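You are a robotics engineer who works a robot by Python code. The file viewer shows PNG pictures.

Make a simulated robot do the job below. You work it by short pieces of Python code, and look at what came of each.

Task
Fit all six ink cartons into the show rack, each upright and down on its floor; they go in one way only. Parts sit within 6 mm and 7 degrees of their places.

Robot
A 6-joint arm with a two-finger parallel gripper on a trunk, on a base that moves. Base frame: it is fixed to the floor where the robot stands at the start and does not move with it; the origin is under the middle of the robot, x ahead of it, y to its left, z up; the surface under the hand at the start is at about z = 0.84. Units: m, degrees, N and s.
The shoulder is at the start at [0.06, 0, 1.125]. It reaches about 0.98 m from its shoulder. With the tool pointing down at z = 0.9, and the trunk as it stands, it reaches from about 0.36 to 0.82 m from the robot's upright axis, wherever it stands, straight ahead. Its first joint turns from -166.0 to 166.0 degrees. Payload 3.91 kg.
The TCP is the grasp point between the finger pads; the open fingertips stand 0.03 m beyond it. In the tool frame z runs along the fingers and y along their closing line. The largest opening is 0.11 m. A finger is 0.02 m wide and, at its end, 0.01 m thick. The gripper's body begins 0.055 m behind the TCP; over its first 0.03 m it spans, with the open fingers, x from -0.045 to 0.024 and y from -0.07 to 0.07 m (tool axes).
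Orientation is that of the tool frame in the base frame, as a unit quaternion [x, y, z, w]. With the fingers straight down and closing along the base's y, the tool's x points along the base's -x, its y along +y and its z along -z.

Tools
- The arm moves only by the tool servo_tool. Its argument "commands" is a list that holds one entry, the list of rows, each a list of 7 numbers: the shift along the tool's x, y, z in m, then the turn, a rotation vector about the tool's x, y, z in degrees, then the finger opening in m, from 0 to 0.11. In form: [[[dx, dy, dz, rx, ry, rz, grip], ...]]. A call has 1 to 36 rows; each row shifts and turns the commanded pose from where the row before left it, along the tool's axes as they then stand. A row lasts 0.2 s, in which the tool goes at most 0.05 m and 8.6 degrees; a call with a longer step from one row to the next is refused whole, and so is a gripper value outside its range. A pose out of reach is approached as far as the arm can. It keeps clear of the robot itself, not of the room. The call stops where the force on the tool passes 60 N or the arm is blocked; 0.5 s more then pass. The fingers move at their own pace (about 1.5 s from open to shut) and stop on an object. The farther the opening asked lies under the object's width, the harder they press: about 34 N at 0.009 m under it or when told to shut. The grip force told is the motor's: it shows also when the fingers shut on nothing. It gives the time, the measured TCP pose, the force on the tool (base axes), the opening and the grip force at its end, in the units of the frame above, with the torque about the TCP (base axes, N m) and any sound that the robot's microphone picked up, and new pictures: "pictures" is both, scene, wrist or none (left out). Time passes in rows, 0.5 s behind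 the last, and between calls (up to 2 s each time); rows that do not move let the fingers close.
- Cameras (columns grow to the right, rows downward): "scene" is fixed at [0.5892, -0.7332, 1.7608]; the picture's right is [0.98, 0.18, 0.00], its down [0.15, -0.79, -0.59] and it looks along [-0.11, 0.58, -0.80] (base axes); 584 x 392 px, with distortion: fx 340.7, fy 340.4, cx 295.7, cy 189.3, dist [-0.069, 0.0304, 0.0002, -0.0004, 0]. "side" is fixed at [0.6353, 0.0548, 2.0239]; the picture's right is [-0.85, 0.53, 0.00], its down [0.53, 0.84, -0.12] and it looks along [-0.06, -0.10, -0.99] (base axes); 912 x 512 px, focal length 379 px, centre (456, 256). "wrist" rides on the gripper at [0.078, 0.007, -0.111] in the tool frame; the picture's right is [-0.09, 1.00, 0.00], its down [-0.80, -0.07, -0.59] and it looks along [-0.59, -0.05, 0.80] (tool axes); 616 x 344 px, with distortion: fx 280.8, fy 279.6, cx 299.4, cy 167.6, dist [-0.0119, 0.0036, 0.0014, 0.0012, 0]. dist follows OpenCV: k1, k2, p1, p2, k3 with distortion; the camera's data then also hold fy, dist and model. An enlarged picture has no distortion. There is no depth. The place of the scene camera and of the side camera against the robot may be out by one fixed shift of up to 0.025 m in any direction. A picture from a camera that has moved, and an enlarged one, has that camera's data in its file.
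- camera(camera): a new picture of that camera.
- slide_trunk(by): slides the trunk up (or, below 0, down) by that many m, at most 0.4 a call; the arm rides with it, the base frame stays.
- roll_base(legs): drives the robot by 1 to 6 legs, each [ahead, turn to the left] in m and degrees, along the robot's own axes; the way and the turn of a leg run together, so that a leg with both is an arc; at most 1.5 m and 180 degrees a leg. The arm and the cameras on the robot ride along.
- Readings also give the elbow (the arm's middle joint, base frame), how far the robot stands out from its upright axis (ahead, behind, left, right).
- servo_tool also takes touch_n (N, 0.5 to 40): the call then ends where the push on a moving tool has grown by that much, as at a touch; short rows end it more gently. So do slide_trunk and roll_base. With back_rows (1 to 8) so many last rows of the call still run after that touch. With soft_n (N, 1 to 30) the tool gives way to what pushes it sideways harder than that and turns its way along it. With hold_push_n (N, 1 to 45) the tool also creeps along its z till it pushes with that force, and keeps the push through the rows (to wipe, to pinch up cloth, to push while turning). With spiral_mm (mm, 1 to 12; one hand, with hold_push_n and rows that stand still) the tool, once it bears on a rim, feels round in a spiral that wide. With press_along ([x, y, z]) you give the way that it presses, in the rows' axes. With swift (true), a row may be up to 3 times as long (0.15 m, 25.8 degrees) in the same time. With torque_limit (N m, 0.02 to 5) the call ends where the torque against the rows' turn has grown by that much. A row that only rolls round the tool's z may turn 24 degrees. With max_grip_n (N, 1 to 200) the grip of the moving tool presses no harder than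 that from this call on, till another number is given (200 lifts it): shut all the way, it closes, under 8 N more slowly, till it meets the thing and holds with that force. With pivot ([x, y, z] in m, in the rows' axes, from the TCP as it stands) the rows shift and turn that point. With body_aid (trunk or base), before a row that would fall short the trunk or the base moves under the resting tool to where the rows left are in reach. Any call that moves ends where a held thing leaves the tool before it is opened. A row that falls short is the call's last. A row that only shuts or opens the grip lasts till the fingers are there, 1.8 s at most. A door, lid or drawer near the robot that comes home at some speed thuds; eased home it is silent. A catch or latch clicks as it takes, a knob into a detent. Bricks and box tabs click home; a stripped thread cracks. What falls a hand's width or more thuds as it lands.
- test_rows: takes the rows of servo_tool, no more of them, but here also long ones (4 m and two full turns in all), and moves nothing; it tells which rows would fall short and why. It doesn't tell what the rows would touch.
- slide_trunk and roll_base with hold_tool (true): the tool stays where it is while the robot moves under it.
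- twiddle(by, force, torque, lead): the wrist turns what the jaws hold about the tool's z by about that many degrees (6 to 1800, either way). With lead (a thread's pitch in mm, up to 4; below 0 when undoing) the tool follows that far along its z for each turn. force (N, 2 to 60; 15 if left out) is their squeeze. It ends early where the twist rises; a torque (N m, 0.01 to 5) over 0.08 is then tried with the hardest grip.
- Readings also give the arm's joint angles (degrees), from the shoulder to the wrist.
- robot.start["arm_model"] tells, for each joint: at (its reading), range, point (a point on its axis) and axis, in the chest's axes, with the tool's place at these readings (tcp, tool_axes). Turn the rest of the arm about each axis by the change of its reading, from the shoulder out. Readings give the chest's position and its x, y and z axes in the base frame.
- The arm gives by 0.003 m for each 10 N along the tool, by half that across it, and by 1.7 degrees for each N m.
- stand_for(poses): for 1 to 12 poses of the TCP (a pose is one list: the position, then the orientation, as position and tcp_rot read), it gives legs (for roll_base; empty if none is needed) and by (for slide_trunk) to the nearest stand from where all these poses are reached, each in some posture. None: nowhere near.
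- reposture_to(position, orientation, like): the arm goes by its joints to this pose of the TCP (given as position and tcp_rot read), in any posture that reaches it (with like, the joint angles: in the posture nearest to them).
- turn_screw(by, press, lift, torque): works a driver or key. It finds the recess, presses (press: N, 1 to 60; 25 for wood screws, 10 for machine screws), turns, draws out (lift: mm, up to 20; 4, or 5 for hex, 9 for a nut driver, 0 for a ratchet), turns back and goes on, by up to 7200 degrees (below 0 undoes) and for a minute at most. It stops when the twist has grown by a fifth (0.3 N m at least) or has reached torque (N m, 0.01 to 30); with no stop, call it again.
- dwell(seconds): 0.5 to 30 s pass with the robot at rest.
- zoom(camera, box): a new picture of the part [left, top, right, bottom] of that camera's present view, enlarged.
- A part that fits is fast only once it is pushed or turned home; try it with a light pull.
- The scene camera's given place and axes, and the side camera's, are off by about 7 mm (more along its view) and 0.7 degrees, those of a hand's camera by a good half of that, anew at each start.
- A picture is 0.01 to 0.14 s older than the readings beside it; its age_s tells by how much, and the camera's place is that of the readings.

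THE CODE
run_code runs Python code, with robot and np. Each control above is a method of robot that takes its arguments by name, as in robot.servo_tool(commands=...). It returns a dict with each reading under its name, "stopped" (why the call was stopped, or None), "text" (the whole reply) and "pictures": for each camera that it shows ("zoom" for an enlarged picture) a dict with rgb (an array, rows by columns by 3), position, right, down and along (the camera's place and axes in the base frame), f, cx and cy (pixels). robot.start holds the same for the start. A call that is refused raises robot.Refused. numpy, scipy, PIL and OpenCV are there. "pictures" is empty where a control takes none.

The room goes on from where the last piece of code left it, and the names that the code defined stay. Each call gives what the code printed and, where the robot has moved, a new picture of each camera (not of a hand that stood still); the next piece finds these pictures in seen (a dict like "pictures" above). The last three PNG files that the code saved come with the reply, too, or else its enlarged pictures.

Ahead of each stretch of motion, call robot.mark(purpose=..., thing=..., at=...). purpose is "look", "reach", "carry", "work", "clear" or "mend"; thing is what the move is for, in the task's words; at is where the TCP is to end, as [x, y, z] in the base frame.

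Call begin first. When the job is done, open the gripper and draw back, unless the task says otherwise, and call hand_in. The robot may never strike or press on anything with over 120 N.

Request:
begin()

```text
The code runs in /workdir/runs/start0.
time: 0.0
position: [0.3832, -0.2334, 1.1426]
tcp_rot: [0.0, 1.0, 0.0, 0.0]
ft_force: [-0.8, 0.4, 0.6]
ft_torque: [-0.04, 0.02, 0.04]
grip_width: 0.11
gripper_force: 0.2
joint angles: [35.9, 4.4, 0.0, 119.3, 0.0, 56.3, -35.9]
elbow: [0.1131, -0.039, 1.5206]
trunk travel left (down, up): [-0.55, 0.06]
robot x, y, heading: [0.0022, -0.0007, 0.1]
stands out: [0.44, 0.26, 0.263, 0.303]
chest position: [0.0002, -0.0006, 1.1254]
chest axes: [[1.0, 0.0001, -0.0001], [-0.0001, 1.0, 0.0], [0.0001, 0.0, 1.0]]
at 0 s; pictures: scene, wrist, side
```

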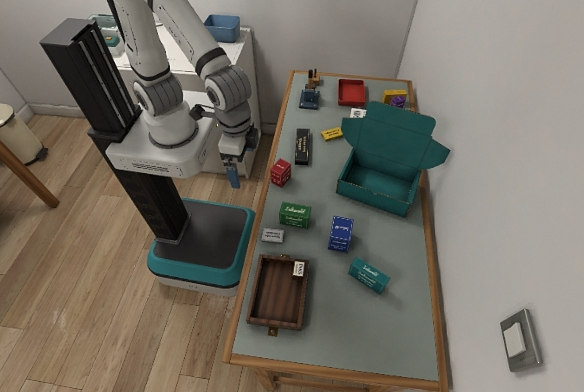

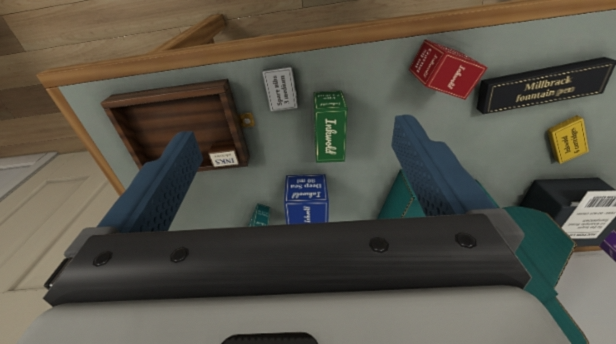

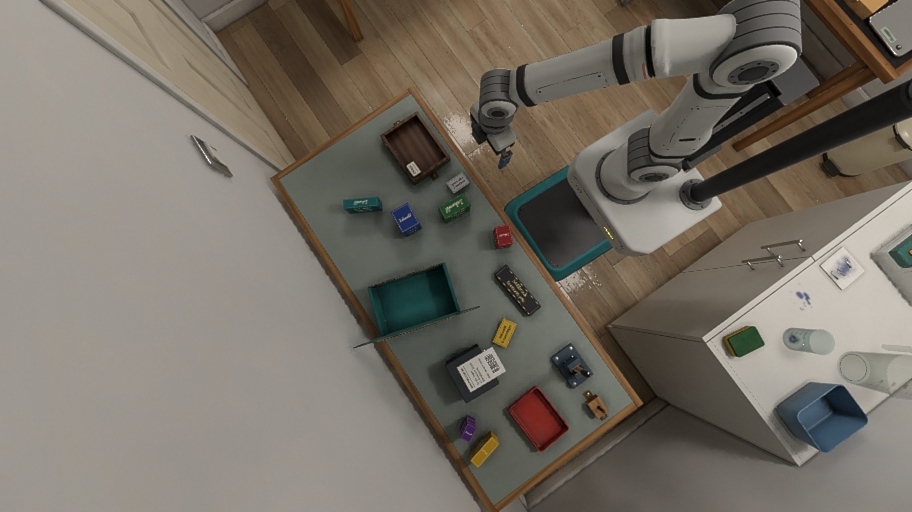

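```python
import numpy as np, cv2
from PIL import Image
print(robot.start.keys())
for k,v in robot.start.items():
    if k not in('pictures','text'): print(k,v)
for c,p in robot.start['pictures'].items():
    print(c,{k:(v if k!='rgb' else v.shape) for k,v in p.items()})
a=robot.zoom(camera='scene',box=[230,190,410,345])
b=robot.zoom(camera='side',box=[330,100,530,260])
c=robot.zoom(camera='side',box=[430,330,630,480])
print({k:(v if k!='rgb' else v.shape) for k,v in a['pictures']['zoom'].items()})
```

```text
dict_keys(['stopped', 'text', 'time', 'position', 'tcp_rot', 'ft_force', 'ft_torque', 'grip_width', 'gripper_force', 'joint angles', 'elbow', 'trunk travel left (down, up)', 'robot x, y, heading', 'stands out', 'chest position', 'chest axes', 'pictures', 'arm_model'])
stopped None
time 0.0
position [0.3832, -0.2334, 1.1426]
tcp_rot [0.0, 1.0, 0.0, 0.0]
ft_force [-0.8, 0.4, 0.6]
ft_torque [-0.04, 0.02, 0.04]
grip_width 0.11
gripper_force 0.2
joint angles [35.9, 4.4, 0.0, 119.3, 0.0, 56.3, -35.9]
elbow [0.1131, -0.039, 1.5206]
trunk travel left (down, up) [-0.55, 0.06]
robot x, y, heading [0.0022, -0.0007, 0.1]
stands out [0.44, 0.26, 0.263, 0.303]
chest position [0.0002, -0.0006, 1.1254]
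chest axes [[1.0, 0.0001, -0.0001], [-0.0001, 1.0, 0.0], [0.0001, 0.0, 1.0]]
arm_model {'at': [35.95, 4.41, 0.0, 119.25, -0.01, 56.33, -35.95], 'range': [[-164.0, 164.0], [-84.0, 118.0], [0.0, 0.0], [2.0, 147.0], [-164.0, 164.0], [-115.0, 115.0], [-172.0, 172.0]], 'point': [[0.0599, 0.0, -0.1598], [0.0599, 0.0, 0.0002], [0.0674, -0.0054, 0.1198], [0.1153, -0.0402, 0.3961], [0.2121, -0.1103, 0.3619], [0.3816, -0.2333, 0.2224], [0.3816, -0.2333, 0.1524]], 'axis': [[0.0001, 0.0, -1.0], [0.5871, 0.8095, 0.0], [0.0, 0.0, 0.0], [0.5871, 0.8095, 0.0], [0.6738, -0.4886, -0.5543], [0.587, 0.8096, 0.0], [0.0, 0.0, -1.0]], 'slides': [False, False, False, False, False, False, False], 'tcp': [0.3816, -0.2333, 0.0174], 'tool_axes': [[-1.0, -0.0001, 0.0], [-0.0001, 1.0, 0.0], [0.0, 0.0, -1.0]]}
scene {'position': array([ 0.5892, -0.7332,  1.7608]), 'right': array([0.9836, 0.1805, 0.    ]), 'down': array([ 0.1453, -0.7917, -0.5933]), 'along': array([-0.1071,  0.5836, -0.8049]), 'f': 340.7, 'cx': 295.7, 'cy': 189.3, 'fy': 340.4, 'dist': array([-0.069 ,  0.0304,  0.0002, -0.0004,  0.    ]), 'model': 'radial', 'age_s': 0.094, 'rgb': (392, 584, 3)}
wrist {'position': array([ 0.3039, -0.226 ,  1.2541]), 'right': array([ 8.740e-02,  9.961e-01, -1.000e-04]), 'down': array([ 0.8007, -0.0702,  0.595 ]), 'along': array([ 0.5927, -0.0521, -0.8038]), 'f': 280.8, 'cx': 299.4, 'cy': 167.6, 'fy': 279.6, 'dist': array([-0.0119,  0.0036,  0.0014,  0.0012,  0.    ]), 'model': 'radial', 'age_s': 0.028, 'rgb': (344, 616, 3)}
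side {'position': array([0.6353, 0.0548, 2.0239]), 'right': array([-0.8462,  0.5329,  0.    ]), 'down': array([ 0.529 ,  0.84  , -0.1204]), 'along': array([-0.0641, -0.1019, -0.9927]), 'f': 378.8, 'cx': 456.0, 'cy': 256.0, 'age_s': 0.079, 'rgb': (512, 912, 3)}
{'position': array([ 0.5892, -0.7332,  1.7608]), 'right': array([0.9836, 0.1805, 0.    ]), 'down': array([ 0.1453, -0.7917, -0.5933]), 'along': array([-0.1071,  0.5836, -0.8049]), 'f': 842.7, 'cx': 230.1, 'cy': -1.8, 'age_s': 0.094, 'rgb': (391, 584, 3)}
at 0 s; pictures: 002_zoom.png, 003_zoom.png, 004_zoom.png
```

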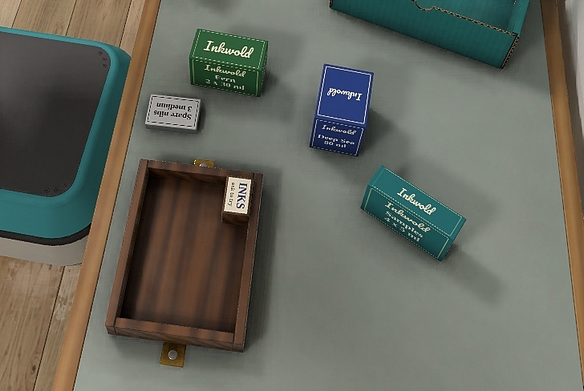

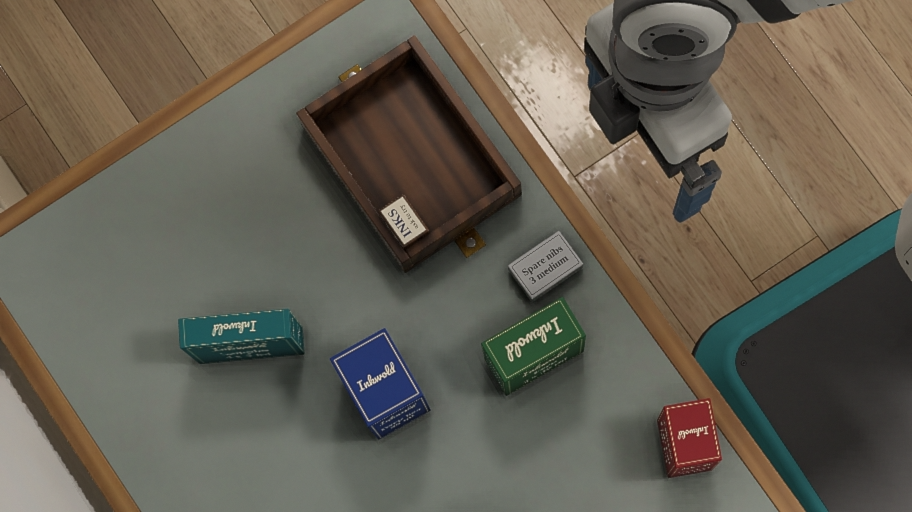

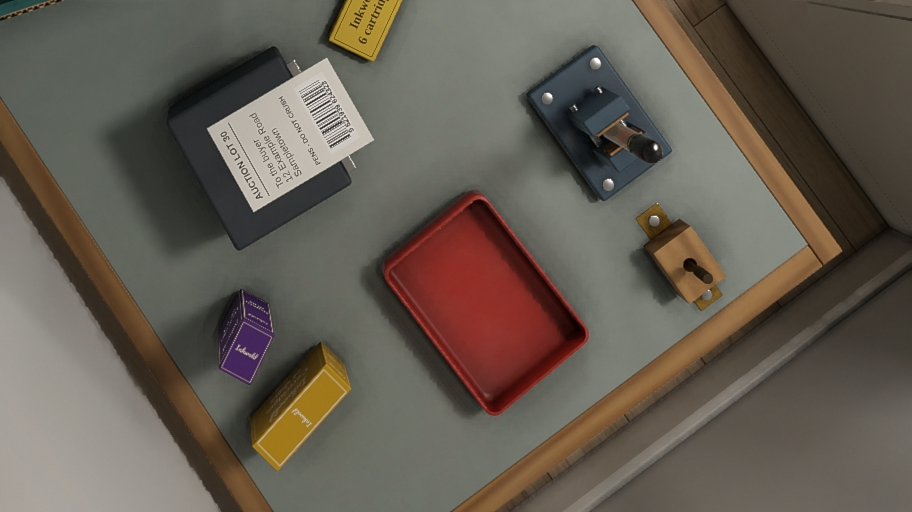

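```python
import pickle
Z={}
def zz(name,cam,box):
    r=robot.zoom(camera=cam,box=box); Z[name]=r['pictures']['zoom']; return Z[name]
def save(name,p=None,scale=1):
    p=Z[name] if p is None else p
    im=Image.fromarray(p['rgb'])
    if scale!=1: im=im.resize((int(im.width*scale),int(im.height*scale)),Image.LANCZOS)
    im.save(name+'.png')
zz('rack_side','side',[345,105,497,190]);save('rack_side',scale=1.5)
zz('rack_scene','scene',[215,250,345,337]);save('rack_scene',scale=2)
zz('far_side','side',[410,395,562,480]);save('far_side',scale=1.5)
for k in Z: print(k,{a:(v if a!='rgb' else v.shape) for a,v in Z[k].items()})
```

```text
rack_side {'position': array([0.6353, 0.0548, 2.0239]), 'right': array([-0.8462,  0.5329,  0.    ]), 'down': array([ 0.529 ,  0.84  , -0.1204]), 'along': array([-0.0641, -0.1019, -0.9927]), 'f': 2272.9, 'cx': 666.0, 'cy': 907.0, 'age_s': 0.079, 'rgb': (512, 912, 3)}
rack_scene {'position': array([ 0.5892, -0.7332,  1.7608]), 'right': array([0.9836, 0.1805, 0.    ]), 'down': array([ 0.1453, -0.7917, -0.5933]), 'along': array([-0.1071,  0.5836, -0.8049]), 'f': 1495.5, 'cx': 361.8, 'cy': -267.5, 'age_s': 0.094, 'rgb': (391, 584, 3)}
far_side {'position': array([0.6353, 0.0548, 2.0239]), 'right': array([-0.8462,  0.5329,  0.    ]), 'down': array([ 0.529 ,  0.84  , -0.1204]), 'along': array([-0.0641, -0.1019, -0.9927]), 'f': 2272.9, 'cx': 276.0, 'cy': -833.0, 'age_s': 0.079, 'rgb': (512, 912, 3)}
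at 0 s; pictures: rack_side.png, rack_scene.png, far_side.png
```

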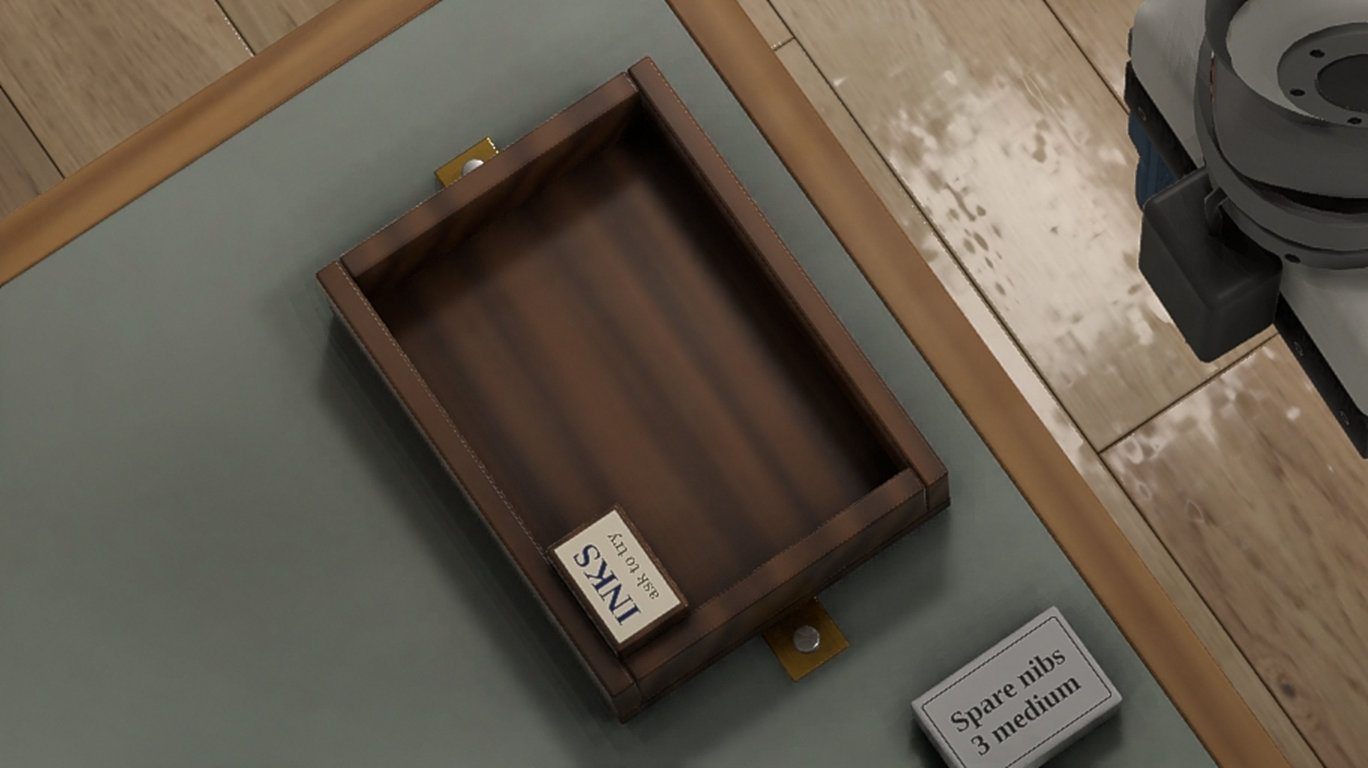

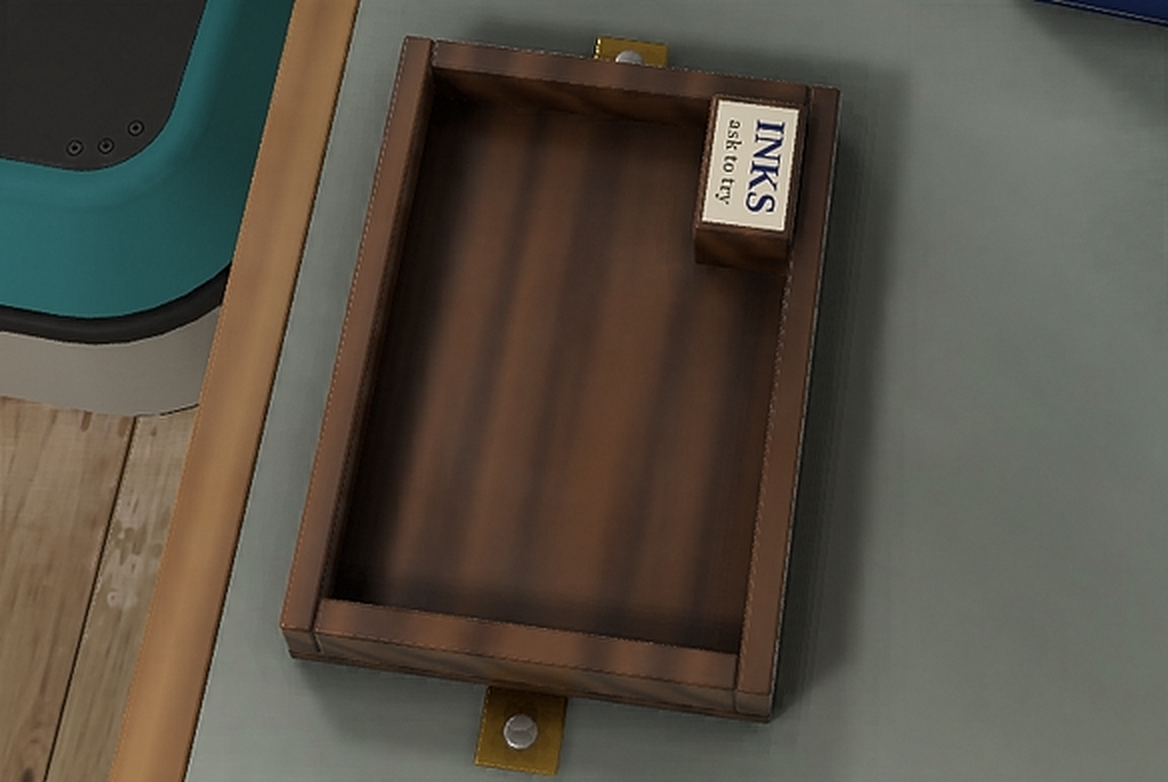

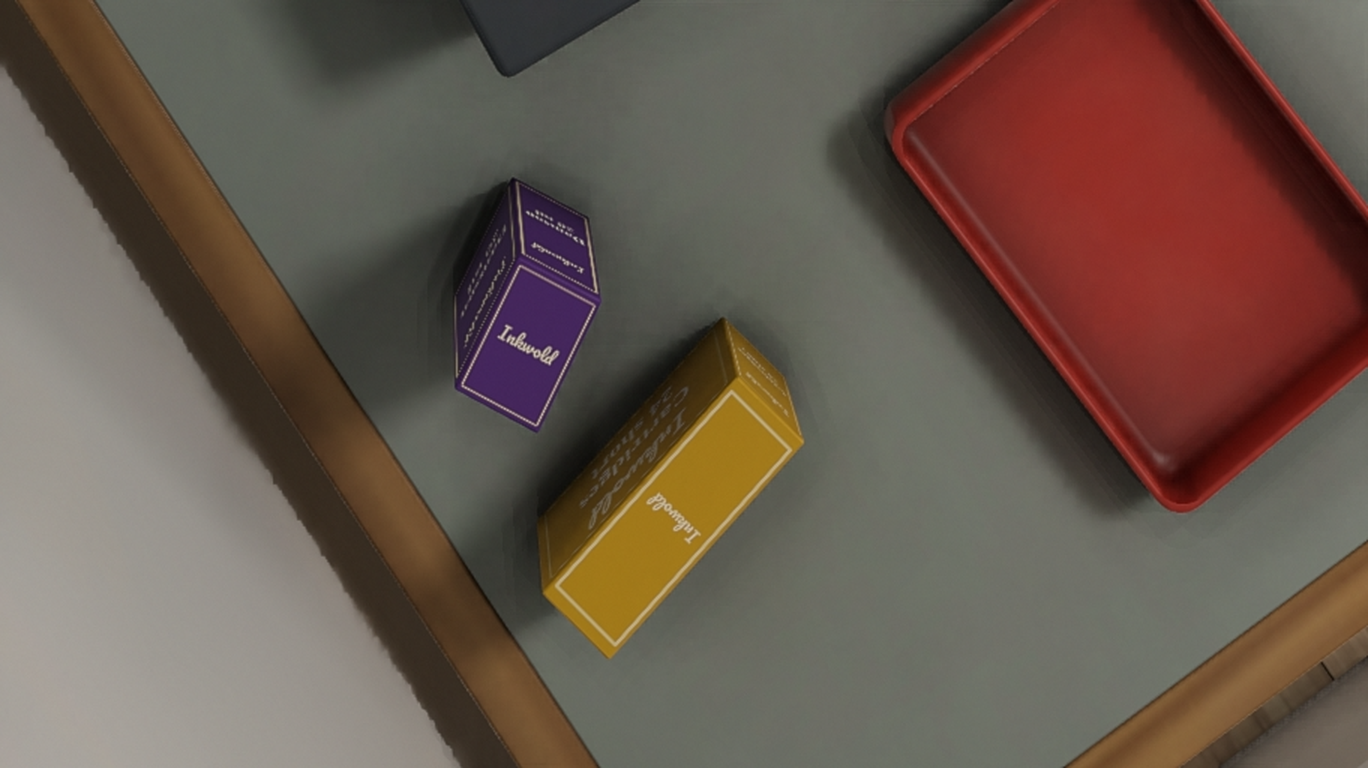

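```python
zz('tb_side','side',[325,175,477,260]);save('tb_side',scale=1.5)
zz('gr_side','side',[410,175,562,260]);save('gr_side',scale=1.5)
zz('mid_side','side',[430,260,582,355]);save('mid_side',scale=1.5)
```

```text
at 0 s; pictures: tb_side.png, gr_side.png, mid_side.png
```

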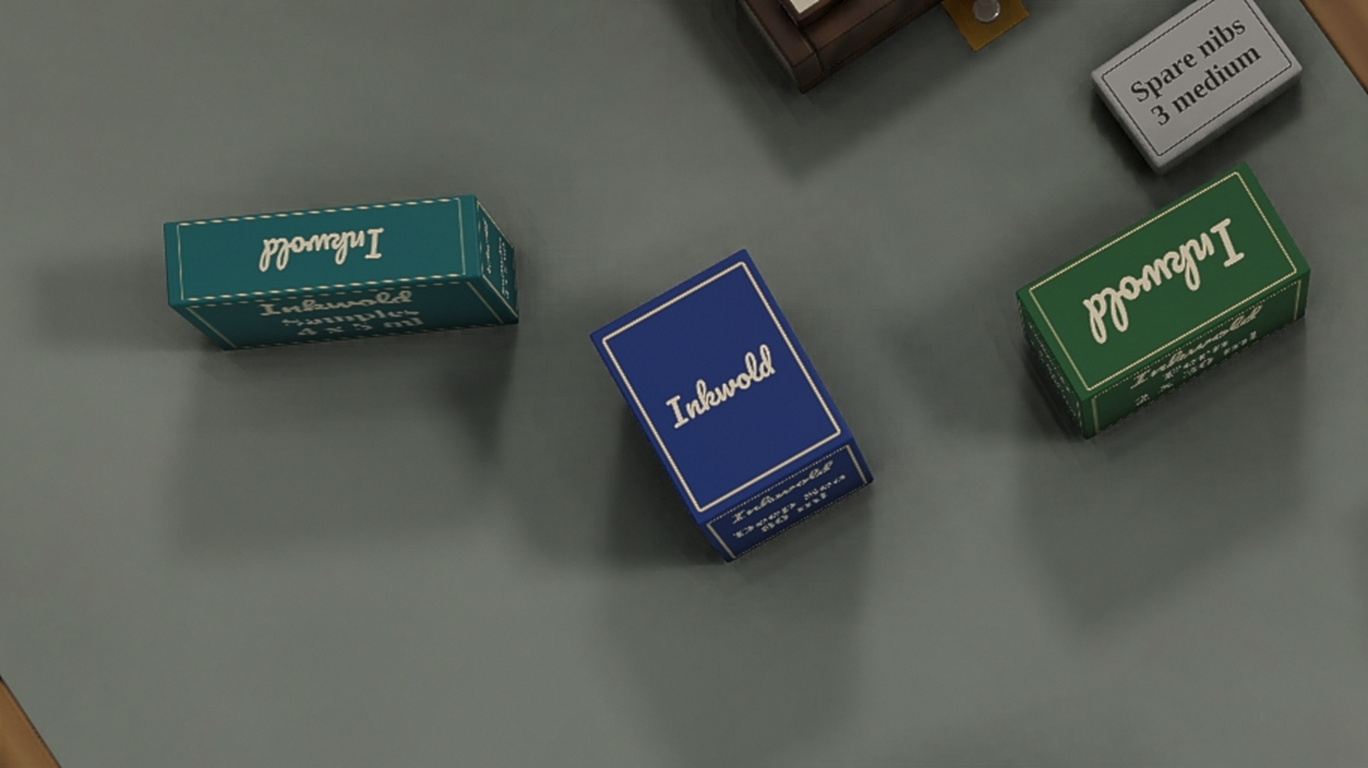

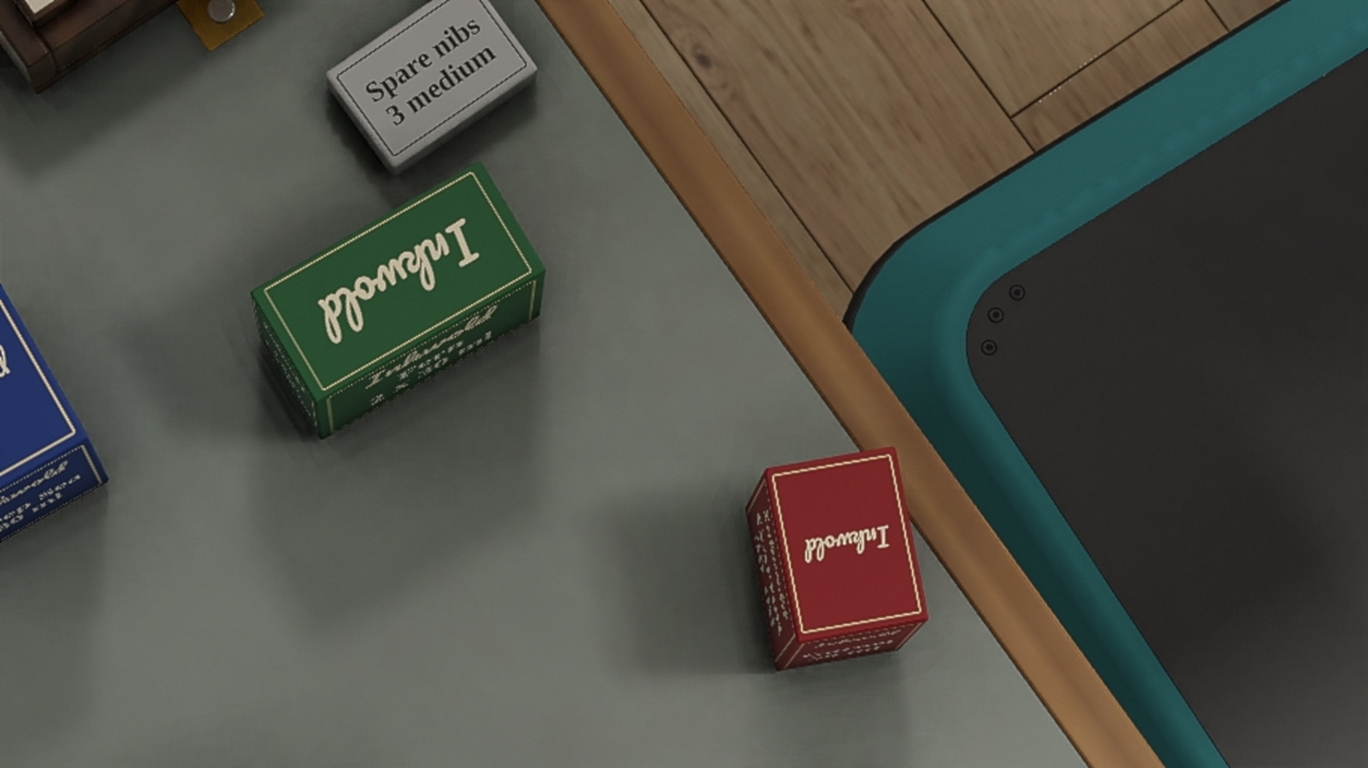

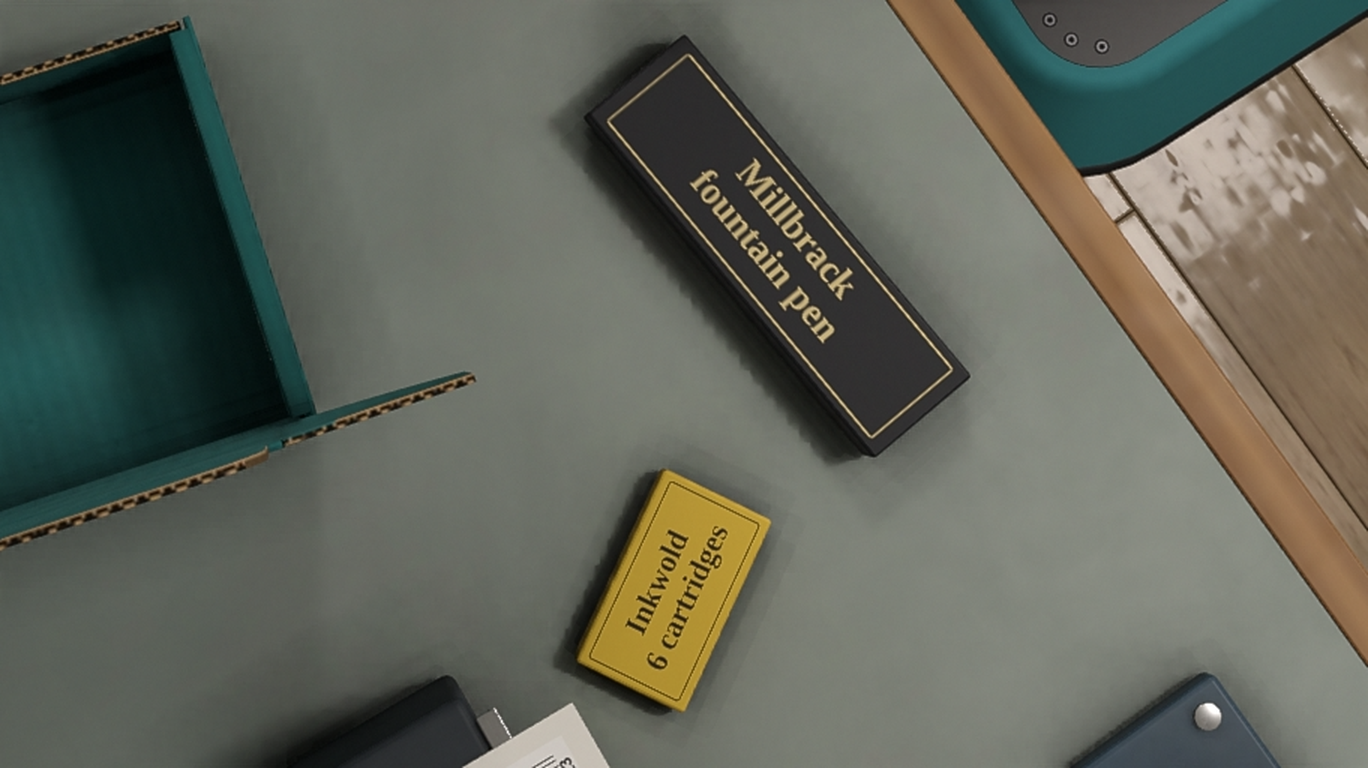

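```python
zz('tb_scene','scene',[305,210,410,300]);save('tb_scene',scale=2)
zz('gr_scene','scene',[240,150,345,245]);save('gr_scene',scale=2)
zz('far_scene','scene',[340,70,440,137]);save('far_scene',scale=2)
```

```text
at 0 s; pictures: tb_scene.png, gr_scene.png, far_scene.png
```

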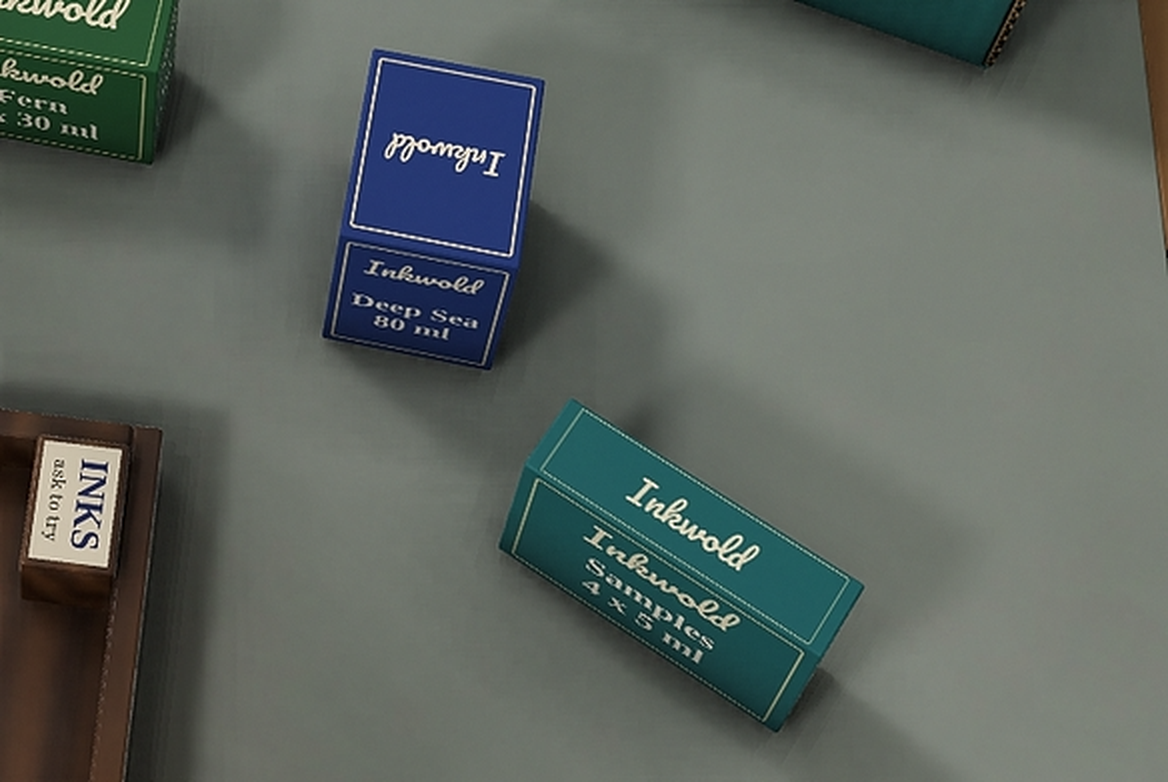

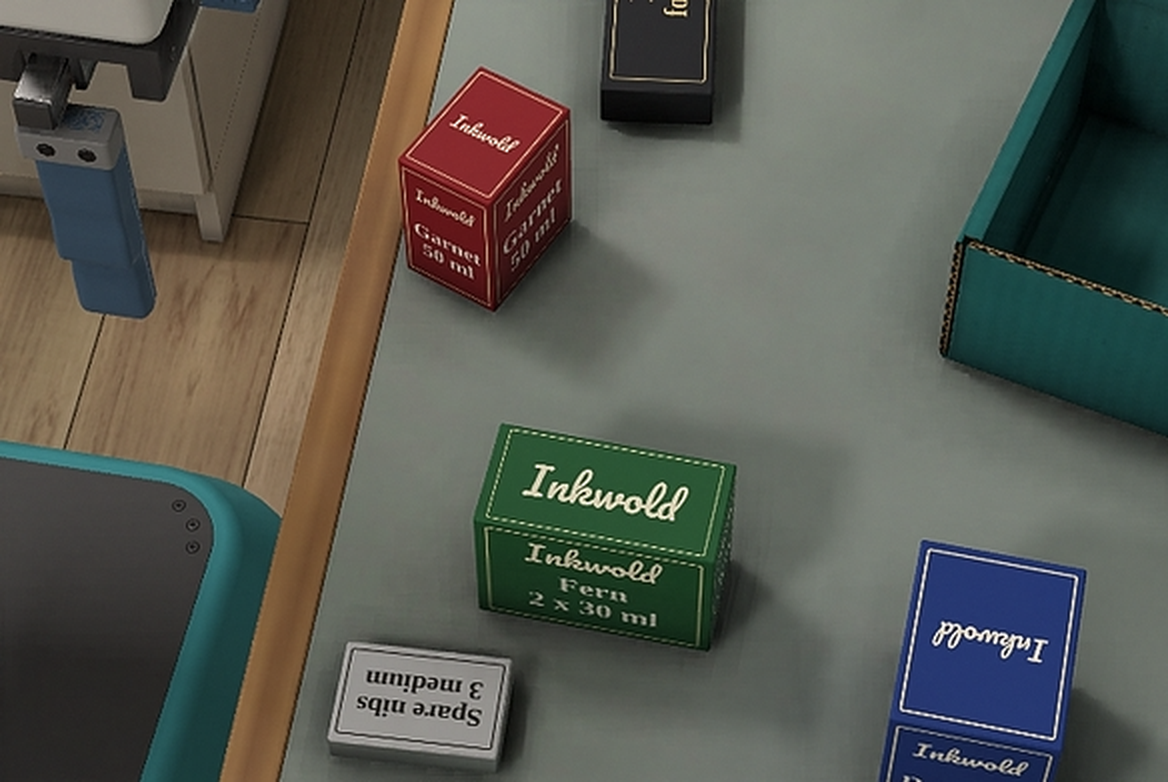

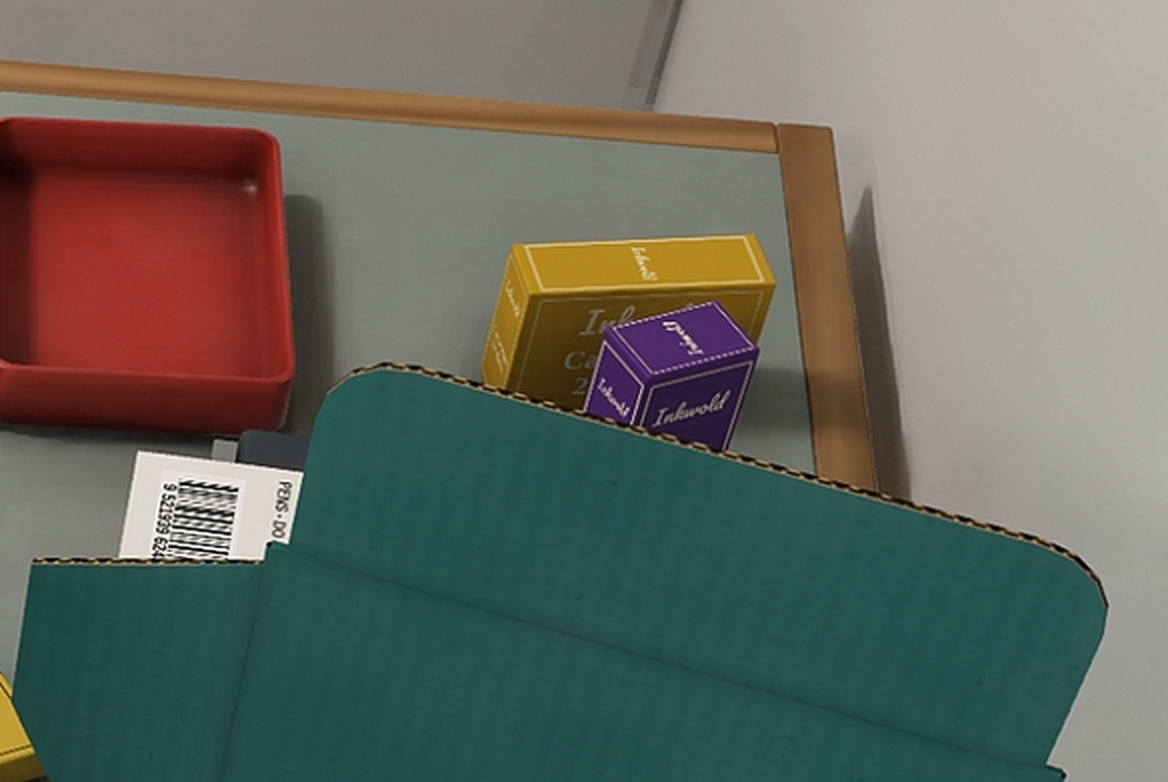

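```python
zz('rack_w','wrist',[90,60,290,172]);save('rack_w',scale=2)
zz('gb_w','wrist',[200,75,440,235]);save('gb_w',scale=2)
zz('red_w','wrist',[380,20,560,120]);save('red_w',scale=2)
for k in ['rack_w','gb_w','red_w']: print(k,{a:(v if a!='rgb' else v.shape) for a,v in Z[k].items()})
```

```text
rack_w {'position': array([ 0.3039, -0.226 ,  1.2541]), 'right': array([ 8.740e-02,  9.961e-01, -1.000e-04]), 'down': array([ 0.8007, -0.0702,  0.595 ]), 'along': array([ 0.5927, -0.0521, -0.8038]), 'f': 854.5, 'cx': 644.2, 'cy': 332.9, 'age_s': 0.028, 'rgb': (346, 616, 3)}
gb_w {'position': array([ 0.3039, -0.226 ,  1.2541]), 'right': array([ 8.740e-02,  9.961e-01, -1.000e-04]), 'down': array([ 0.8007, -0.0702,  0.595 ]), 'along': array([ 0.5927, -0.0521, -0.8038]), 'f': 603.0, 'cx': 263.8, 'cy': 200.8, 'age_s': 0.028, 'rgb': (346, 616, 3)}
red_w {'position': array([ 0.3039, -0.226 ,  1.2541]), 'right': array([ 8.740e-02,  9.961e-01, -1.000e-04]), 'down': array([ 0.8007, -0.0702,  0.595 ]), 'along': array([ 0.5927, -0.0521, -0.8038]), 'f': 952.2, 'cx': -273.7, 'cy': 508.5, 'age_s': 0.028, 'rgb': (346, 616, 3)}
at 0 s; pictures: rack_w.png, gb_w.png, red_w.png
```

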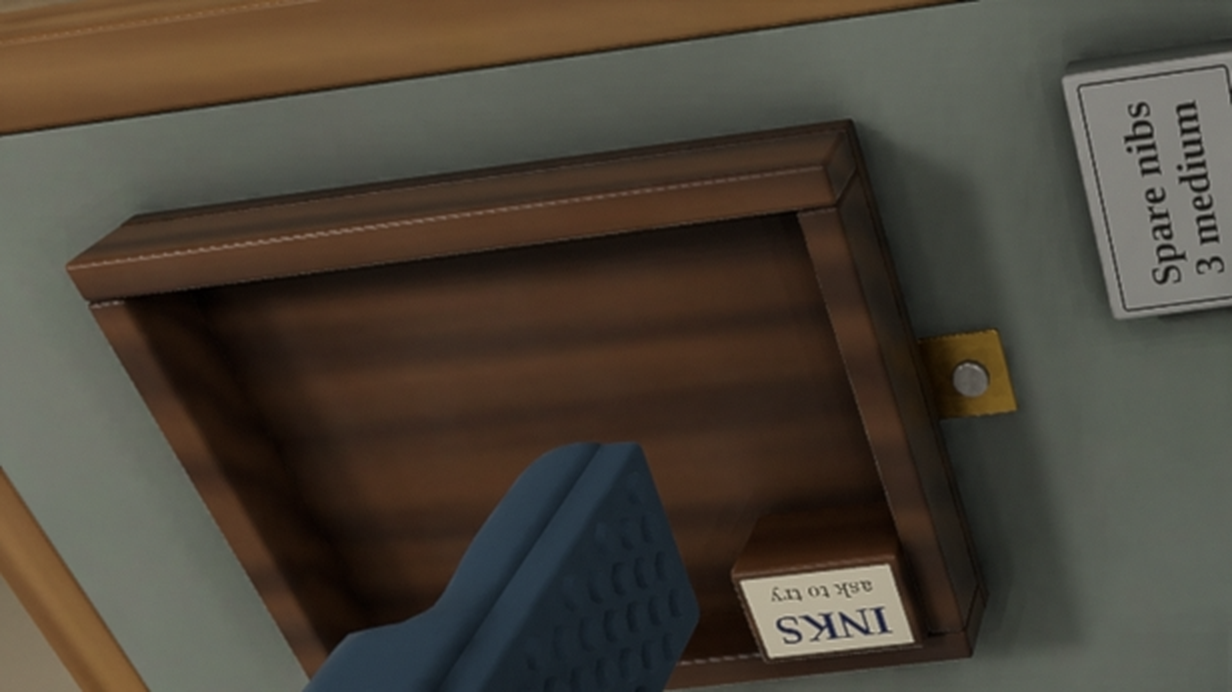

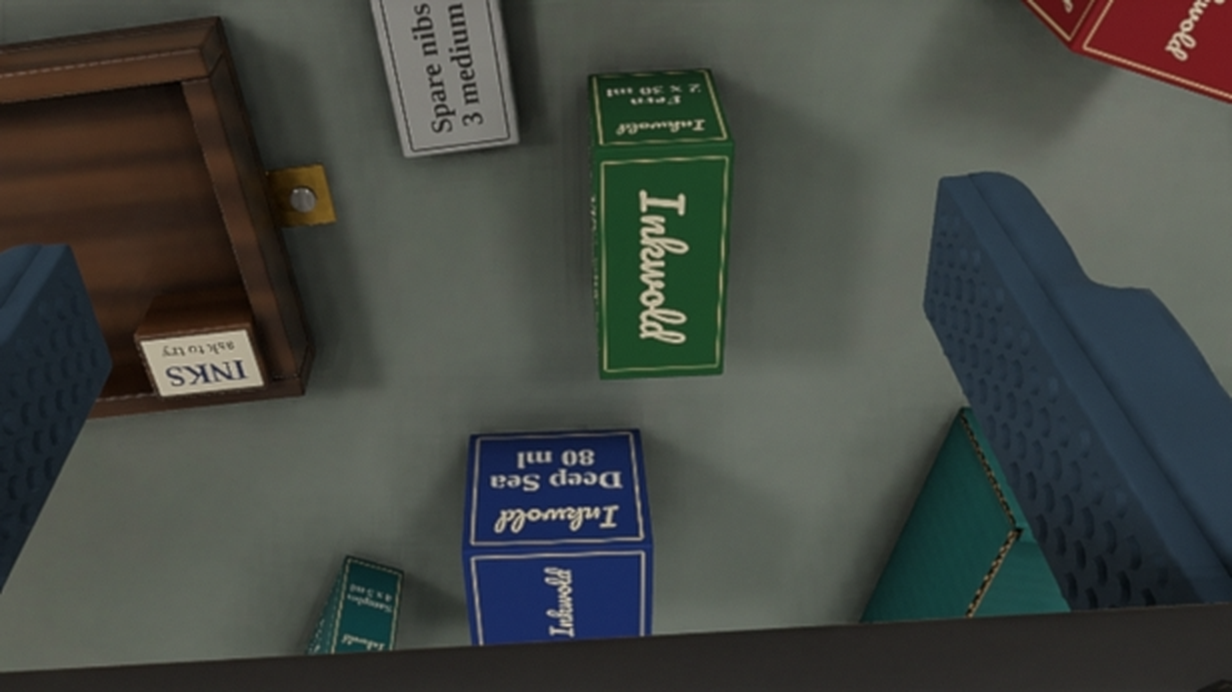

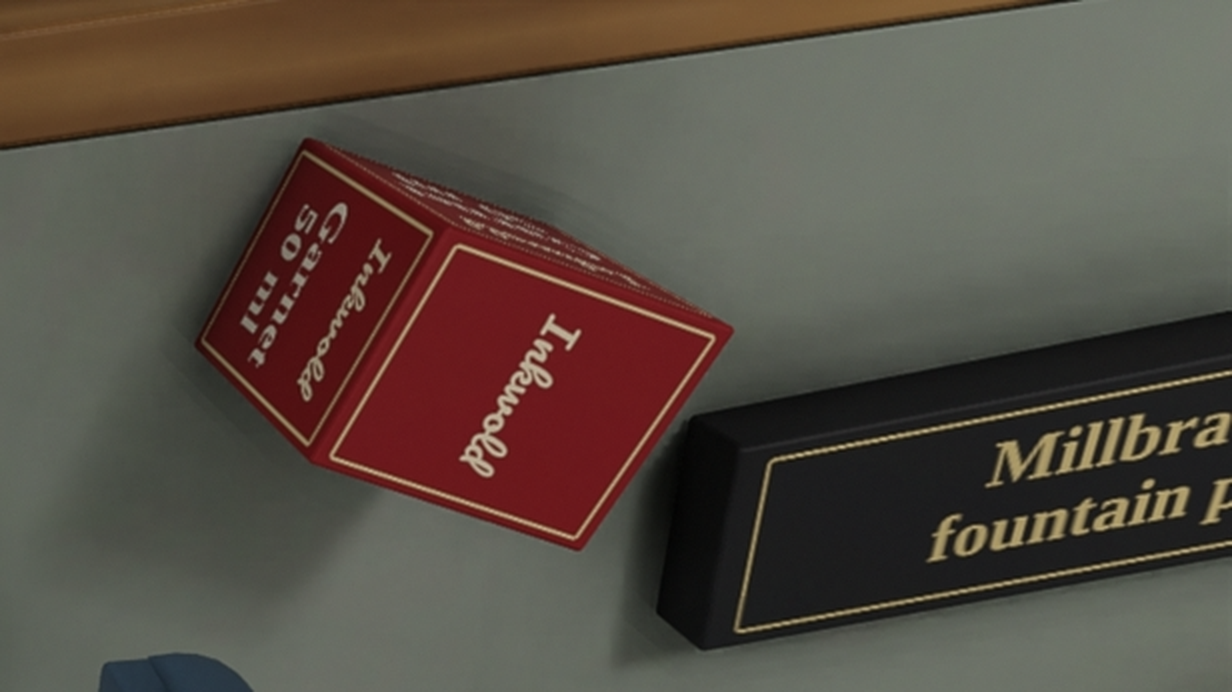

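```python
from scipy.optimize import least_squares
from scipy.spatial.transform import Rotation as Rot
SC={'side':1.5,'scene':2,'w':2}
def camof(n): return n.split('_')[-1]
def Rcam(p):
    M=np.array([p['right'],p['down'],p['along']]).T
    u,s,vt=np.linalg.svd(M); return u@vt
def proj(p,X,d=np.zeros(6)):
    R=Rot.from_rotvec(d[3:]).as_matrix()@Rcam(p); c=p['position']+d[:3]
    Y=(np.atleast_2d(X)-c)@R
    x=Y[:,0]/Y[:,2]; y=Y[:,1]/Y[:,2]
    if 'dist' in p:
        k1,k2,p1,p2,k3=p['dist']; r2=x*x+y*y; g=1+k1*r2+k2*r2**2+k3*r2**3
        x,y=x*g+2*p1*x*y+p2*(r2+2*x*x), y*g+p1*(r2+2*y*y)+2*p2*x*y
    return np.c_[p['f']*x+p['cx'],p.get('fy',p['f'])*y+p['cy']]
def back(p,uv,z,d=np.zeros(6)):
    R=Rot.from_rotvec(d[3:]).as_matrix()@Rcam(p); c=p['position']+d[:3]
    v=R@np.array([(uv[0]-p['cx'])/p['f'],(uv[1]-p['cy'])/p.get('fy',p['f']),1])
    return c+v*(z-c[2])/v[2]
O={
'teal':[('tb_side',[(164,224),(474,195),(479,277),(169,305)],[(226,349),(518,322),(516,250)]),
        ('tb_scene',[(572,399),(864,586),(822,657),(526,465)],[(500,547),(778,732)]),
        ('gb_w',[],[(346,556),(404,571)])],
'blue':[('tb_side',[(590,336),(745,250),(853,437),(700,524)],[(727,562),(873,482)]),
        ('tb_scene',[(373,49),(545,80),(519,269),(340,236)],[(322,337),(491,370)]),
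        ('gb_w',[(463,548),(653,541)],[(469,434),(640,429)])],
'green':[('gr_side',[(251,293),(480,163),(545,270),(316,402)],[(322,437),(540,316)]),
        ('gr_scene',[(501,423),(737,464),(713,564),(474,519)],[(479,608),(709,651)]),
        ('gb_w',[(594,148),(735,141),(722,374),(599,379)],[(587,75),(711,68)])],
'red':[('gr_side',[(765,469),(895,447),(927,620),(798,642)],[(777,670),(900,650),(746,510)]),
        ('gr_scene',[(481,67),(570,109),(493,201),(399,159)],[(408,267),(495,311),(572,218)]),
        ('red_w',[(449,228),(735,329),(580,551),(312,462)],[(306,138),(195,343)])],
'purple':[('far_side',[(520,256),(601,299),(537,433),(455,388)],[(513,178),(589,218)]),
        ('far_scene',[(606,327),(716,301),(760,349),(647,378)],[])],
'gold':[('far_side',[(738,376),(804,441),(610,659),(544,593)],[(724,317),(786,378),(538,521)]),
        ('far_scene',[(513,244),(756,234),(776,283),(528,295)],[])],
'rack':[('rack_side',[(316,274),(648,56),(948,473),(614,698)],[(948,505),(623,723)]),
        ('rack_scene',[(405,36),(839,88),(773,694),(281,626)],[(290,657),(769,723)]),
        ('rack_w',[(66,267),(826,165),(971,657)],[(133,215),(851,119),(988,596)])],
'inner':[('rack_side',[(353,276),(638,91),(909,467)],[]),
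        ('rack_scene',[(432,66),(320,598),(738,654)],[]),
        ('rack_w',[(124,299),(797,212)],[])],
'post':[('rack_side',[(547,549),(617,503),(689,605),(619,654)],[]),
        ('rack_scene',[(713,95),(806,104),(790,234),(696,224)],[]),
        ('rack_w',[(731,574),(895,556),(925,647),(763,663)],[])],
}
names=list(O)
def corners(b,z):
    x,y,a,L,W=b[:5]; c,s=np.cos(a),np.sin(a)
    q=np.array([[1,1],[-1,1],[-1,-1],[1,-1]])*[L/2,W/2]
    return np.c_[x+q[:,0]*c-q[:,1]*s,y+q[:,0]*s+q[:,1]*c,np.full(4,z)]
def px(n,uv): return (np.array(uv,float)+0.5)/SC[camof(n)]-0.5
B0={}
for k in names:
    n,top,bot=O[k][0]
    h=0.04 if k in('rack','inner','post') else 0.07
    P=np.array([back(Z[n],px(n,u),0.84+h) for u in top])
    if len(P)==3: P=np.vstack([P,P[0]+P[2]-P[1]])
    e1=P[1]-P[0]; e2=P[2]-P[1]
    if np.linalg.norm(e1)<np.linalg.norm(e2): e1,e2=e2,e1
    B0[k]=np.array([*P.mean(0)[:2],np.arctan2(e1[1],e1[0]),np.linalg.norm(e1),np.linalg.norm(e2),h])
# association
obs=[]
for k in names:
    for n,top,bot in O[k]:
        al=[(u,1) for u in top]+[(u,0) for u in bot]
        pr={1:proj(Z[n],corners(B0[k],0.84+B0[k][5])),0:proj(Z[n],corners(B0[k],0.84))}
        best=None
        u0,t0=al[0]
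        for j in range(4):
            off=px(n,u0)-pr[t0][j]
            idx=[np.argmin(np.linalg.norm(pr[t]+off-px(n,u),axis=1)) for u,t in al]
            cost=sum(np.linalg.norm(pr[t][i]+off-px(n,u)) for (u,t),i in zip(al,idx))+0.2*np.linalg.norm(off)
            if best is None or cost<best[0]: best=(cost,idx)
        for (u,t),i in zip(al,best[1]): obs.append((k,n,t,i,px(n,u)))
def unpack(x):
    D={'side':x[0:6],'scene':x[6:12],'w':x[12:18]}; sh=x[18:21]; zt=x[21]
    B={k:x[22+6*i:28+6*i] for i,k in enumerate(names)}
    return D,sh,zt,B
def res(x,full=False):
    D,sh,zt,B=unpack(x); r=[]
    for k,n,t,i,u in obs:
        r.extend((proj(Z[n],corners(B[k],zt+t*B[k][5])[i],D[camof(n)])[0]-u)/0.8)
    if full: return np.array(r).reshape(-1,2)*0.8
    for c in('side','scene'):
        r.extend((D[c][:3]-sh)/0.006); r.extend(D[c][3:]/np.radians(0.5))
    r.extend(sh/0.012); r.extend(D['w'][:3]/0.003); r.extend(D['w'][3:]/np.radians(0.3)); r.append((zt-0.84)/0.01)
    return np.array(r)
x0=np.r_[np.zeros(21),0.84,np.concatenate([B0[k] for k in names])]
s=least_squares(res,x0,loss='soft_l1',x_scale=0.01)
D,sh,zt,B=unpack(s.x)
np.set_printoptions(precision=4,suppress=True,linewidth=160)
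for c in D: print(c,D[c][:3],np.degrees(D[c][3:]))
print(sh,zt)
for k in names: b=B[k]; print(k,b[:2],round(np.degrees(b[2]),1),b[3:]*1000)
rr=res(s.x,True); print(np.sqrt((rr**2).mean()))
for o,r in zip(obs,rr):
    if np.linalg.norm(r)>1.5: print(o[:4],r)
```

```text
side [ 0.0132 -0.0123 -0.0158] [ 0.0367 -0.3351  0.0641]
scene [ 0.0166 -0.0165 -0.0105] [ 0.5306 -0.0633 -0.3152]
w [-0.0006  0.0006  0.0002] [-0.181   0.0769  0.0348]
[ 0.0136 -0.0131 -0.0118] 0.8437838256598096
teal [ 0.7389 -0.3562] 153.2 [102.6855  27.5557  64.2632]
blue [ 0.6509 -0.2444] 87.7 [72.8889 58.0208 71.4238]
green [ 0.5086 -0.1996] 178.0 [87.8245 43.0426 61.4752]
red [ 0.4328 -0.0461] 67.9 [57.664  42.7619 68.9861]
purple [0.8146 0.3626] 30.7 [43.137  27.7575 80.2842]
gold [0.8076 0.4371] 14.3 [88.0016 27.8186 54.6419]
rack [ 0.5068 -0.4335] 92.6 [185.0595 139.8268  30.2393]
inner [ 0.5067 -0.4336] 92.6 [166.5771 119.8587  30.6657]
post [ 0.5493 -0.3707] 92.6 [44.127  29.092  37.2255]
0.5557184087853635
('teal', 'tb_side', 0, np.int64(0)) [-2.3238 -2.908 ]
('blue', 'tb_side', 1, np.int64(3)) [-1.4148  1.3207]
('green', 'gr_side', 0, np.int64(2)) [-0.1484  1.7741]
('red', 'gr_scene', 1, np.int64(2)) [-1.6226  1.1299]
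('rack', 'rack_scene', 1, np.int64(2)) [-1.5624  0.0123]
('post', 'rack_scene', 1, np.int64(0)) [ 0.4906 -1.5858]
at 0 s; pictures: none, as the robot has not moved
```

```python
pieces={'teal':(7,2),'blue':(5,4),'green':(6,3),'red':(4,3),'purple':(3,2),'gold':(6,2)}
G=np.full((8,11),'.',dtype=object); G[6:8,8:11]='#'
sols=[]
def rec(G,left,pl):
    if not left: sols.append((G.copy(),dict(pl))); return
    i,j=np.argwhere(G=='.')[0]
    for k in left:
        for a,b in {pieces[k],pieces[k][::-1]}:
            if i+a<=8 and j+b<=11 and (G[i:i+a,j:j+b]=='.').all():
                G[i:i+a,j:j+b]=k; pl[k]=(int(i),int(j),a,b); rec(G,[m for m in left if m!=k],pl); G[i:i+a,j:j+b]='.'; del pl[k]
rec(G,list(pieces),{})
for g,pl in sols:
    print(pl)
    for i in range(7,-1,-1): print(' '.join(g[i,j][:2].ljust(2) for j in range(10,-1,-1)))
```

```text
{'blue': (0, 0, 5, 4), 'teal': (0, 4, 2, 7), 'purple': (2, 4, 3, 2), 'gold': (2, 6, 6, 2), 'red': (2, 8, 4, 3), 'green': (5, 0, 3, 6)}
#  #  #  go go gr gr gr gr gr gr
#  #  #  go go gr gr gr gr gr gr
re re re go go gr gr gr gr gr gr
re re re go go pu pu bl bl bl bl
re re re go go pu pu bl bl bl bl
re re re go go pu pu bl bl bl bl
te te te te te te te bl bl bl bl
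te te te te te te te bl bl bl bl
at 0 s; pictures: none, as the robot has not moved
```

```python
zz('a_scene','scene',[130,200,460,392]);save('a_scene',scale=2)
zz('b_scene','scene',[310,85,470,225]);save('b_scene',scale=2)
zz('c_side','side',[330,230,680,430]);save('c_side',scale=1.5)
print(robot.stand_for(poses=[[0.835,0.444,0.91,0,1,0,0],[0.8146,0.3626,0.94,0,1,0,0],[0.5086,-0.2,0.91,0,1,0,0],[0.55,-0.47,0.92,0,1,0,0]]))
```

```text
{'stopped': None, 'text': 'legs: [[0.0, 33.7], [0.2704, 0.0], [0.0, -33.7]]\nby: 0.0', 'legs': [[0.0, 33.7], [0.2704, 0.0], [0.0, -33.7]], 'by': 0.0, 'pictures': {}}
at 0 s; pictures: scene, wrist, side, a_scene.png, b_scene.png, c_side.png
```

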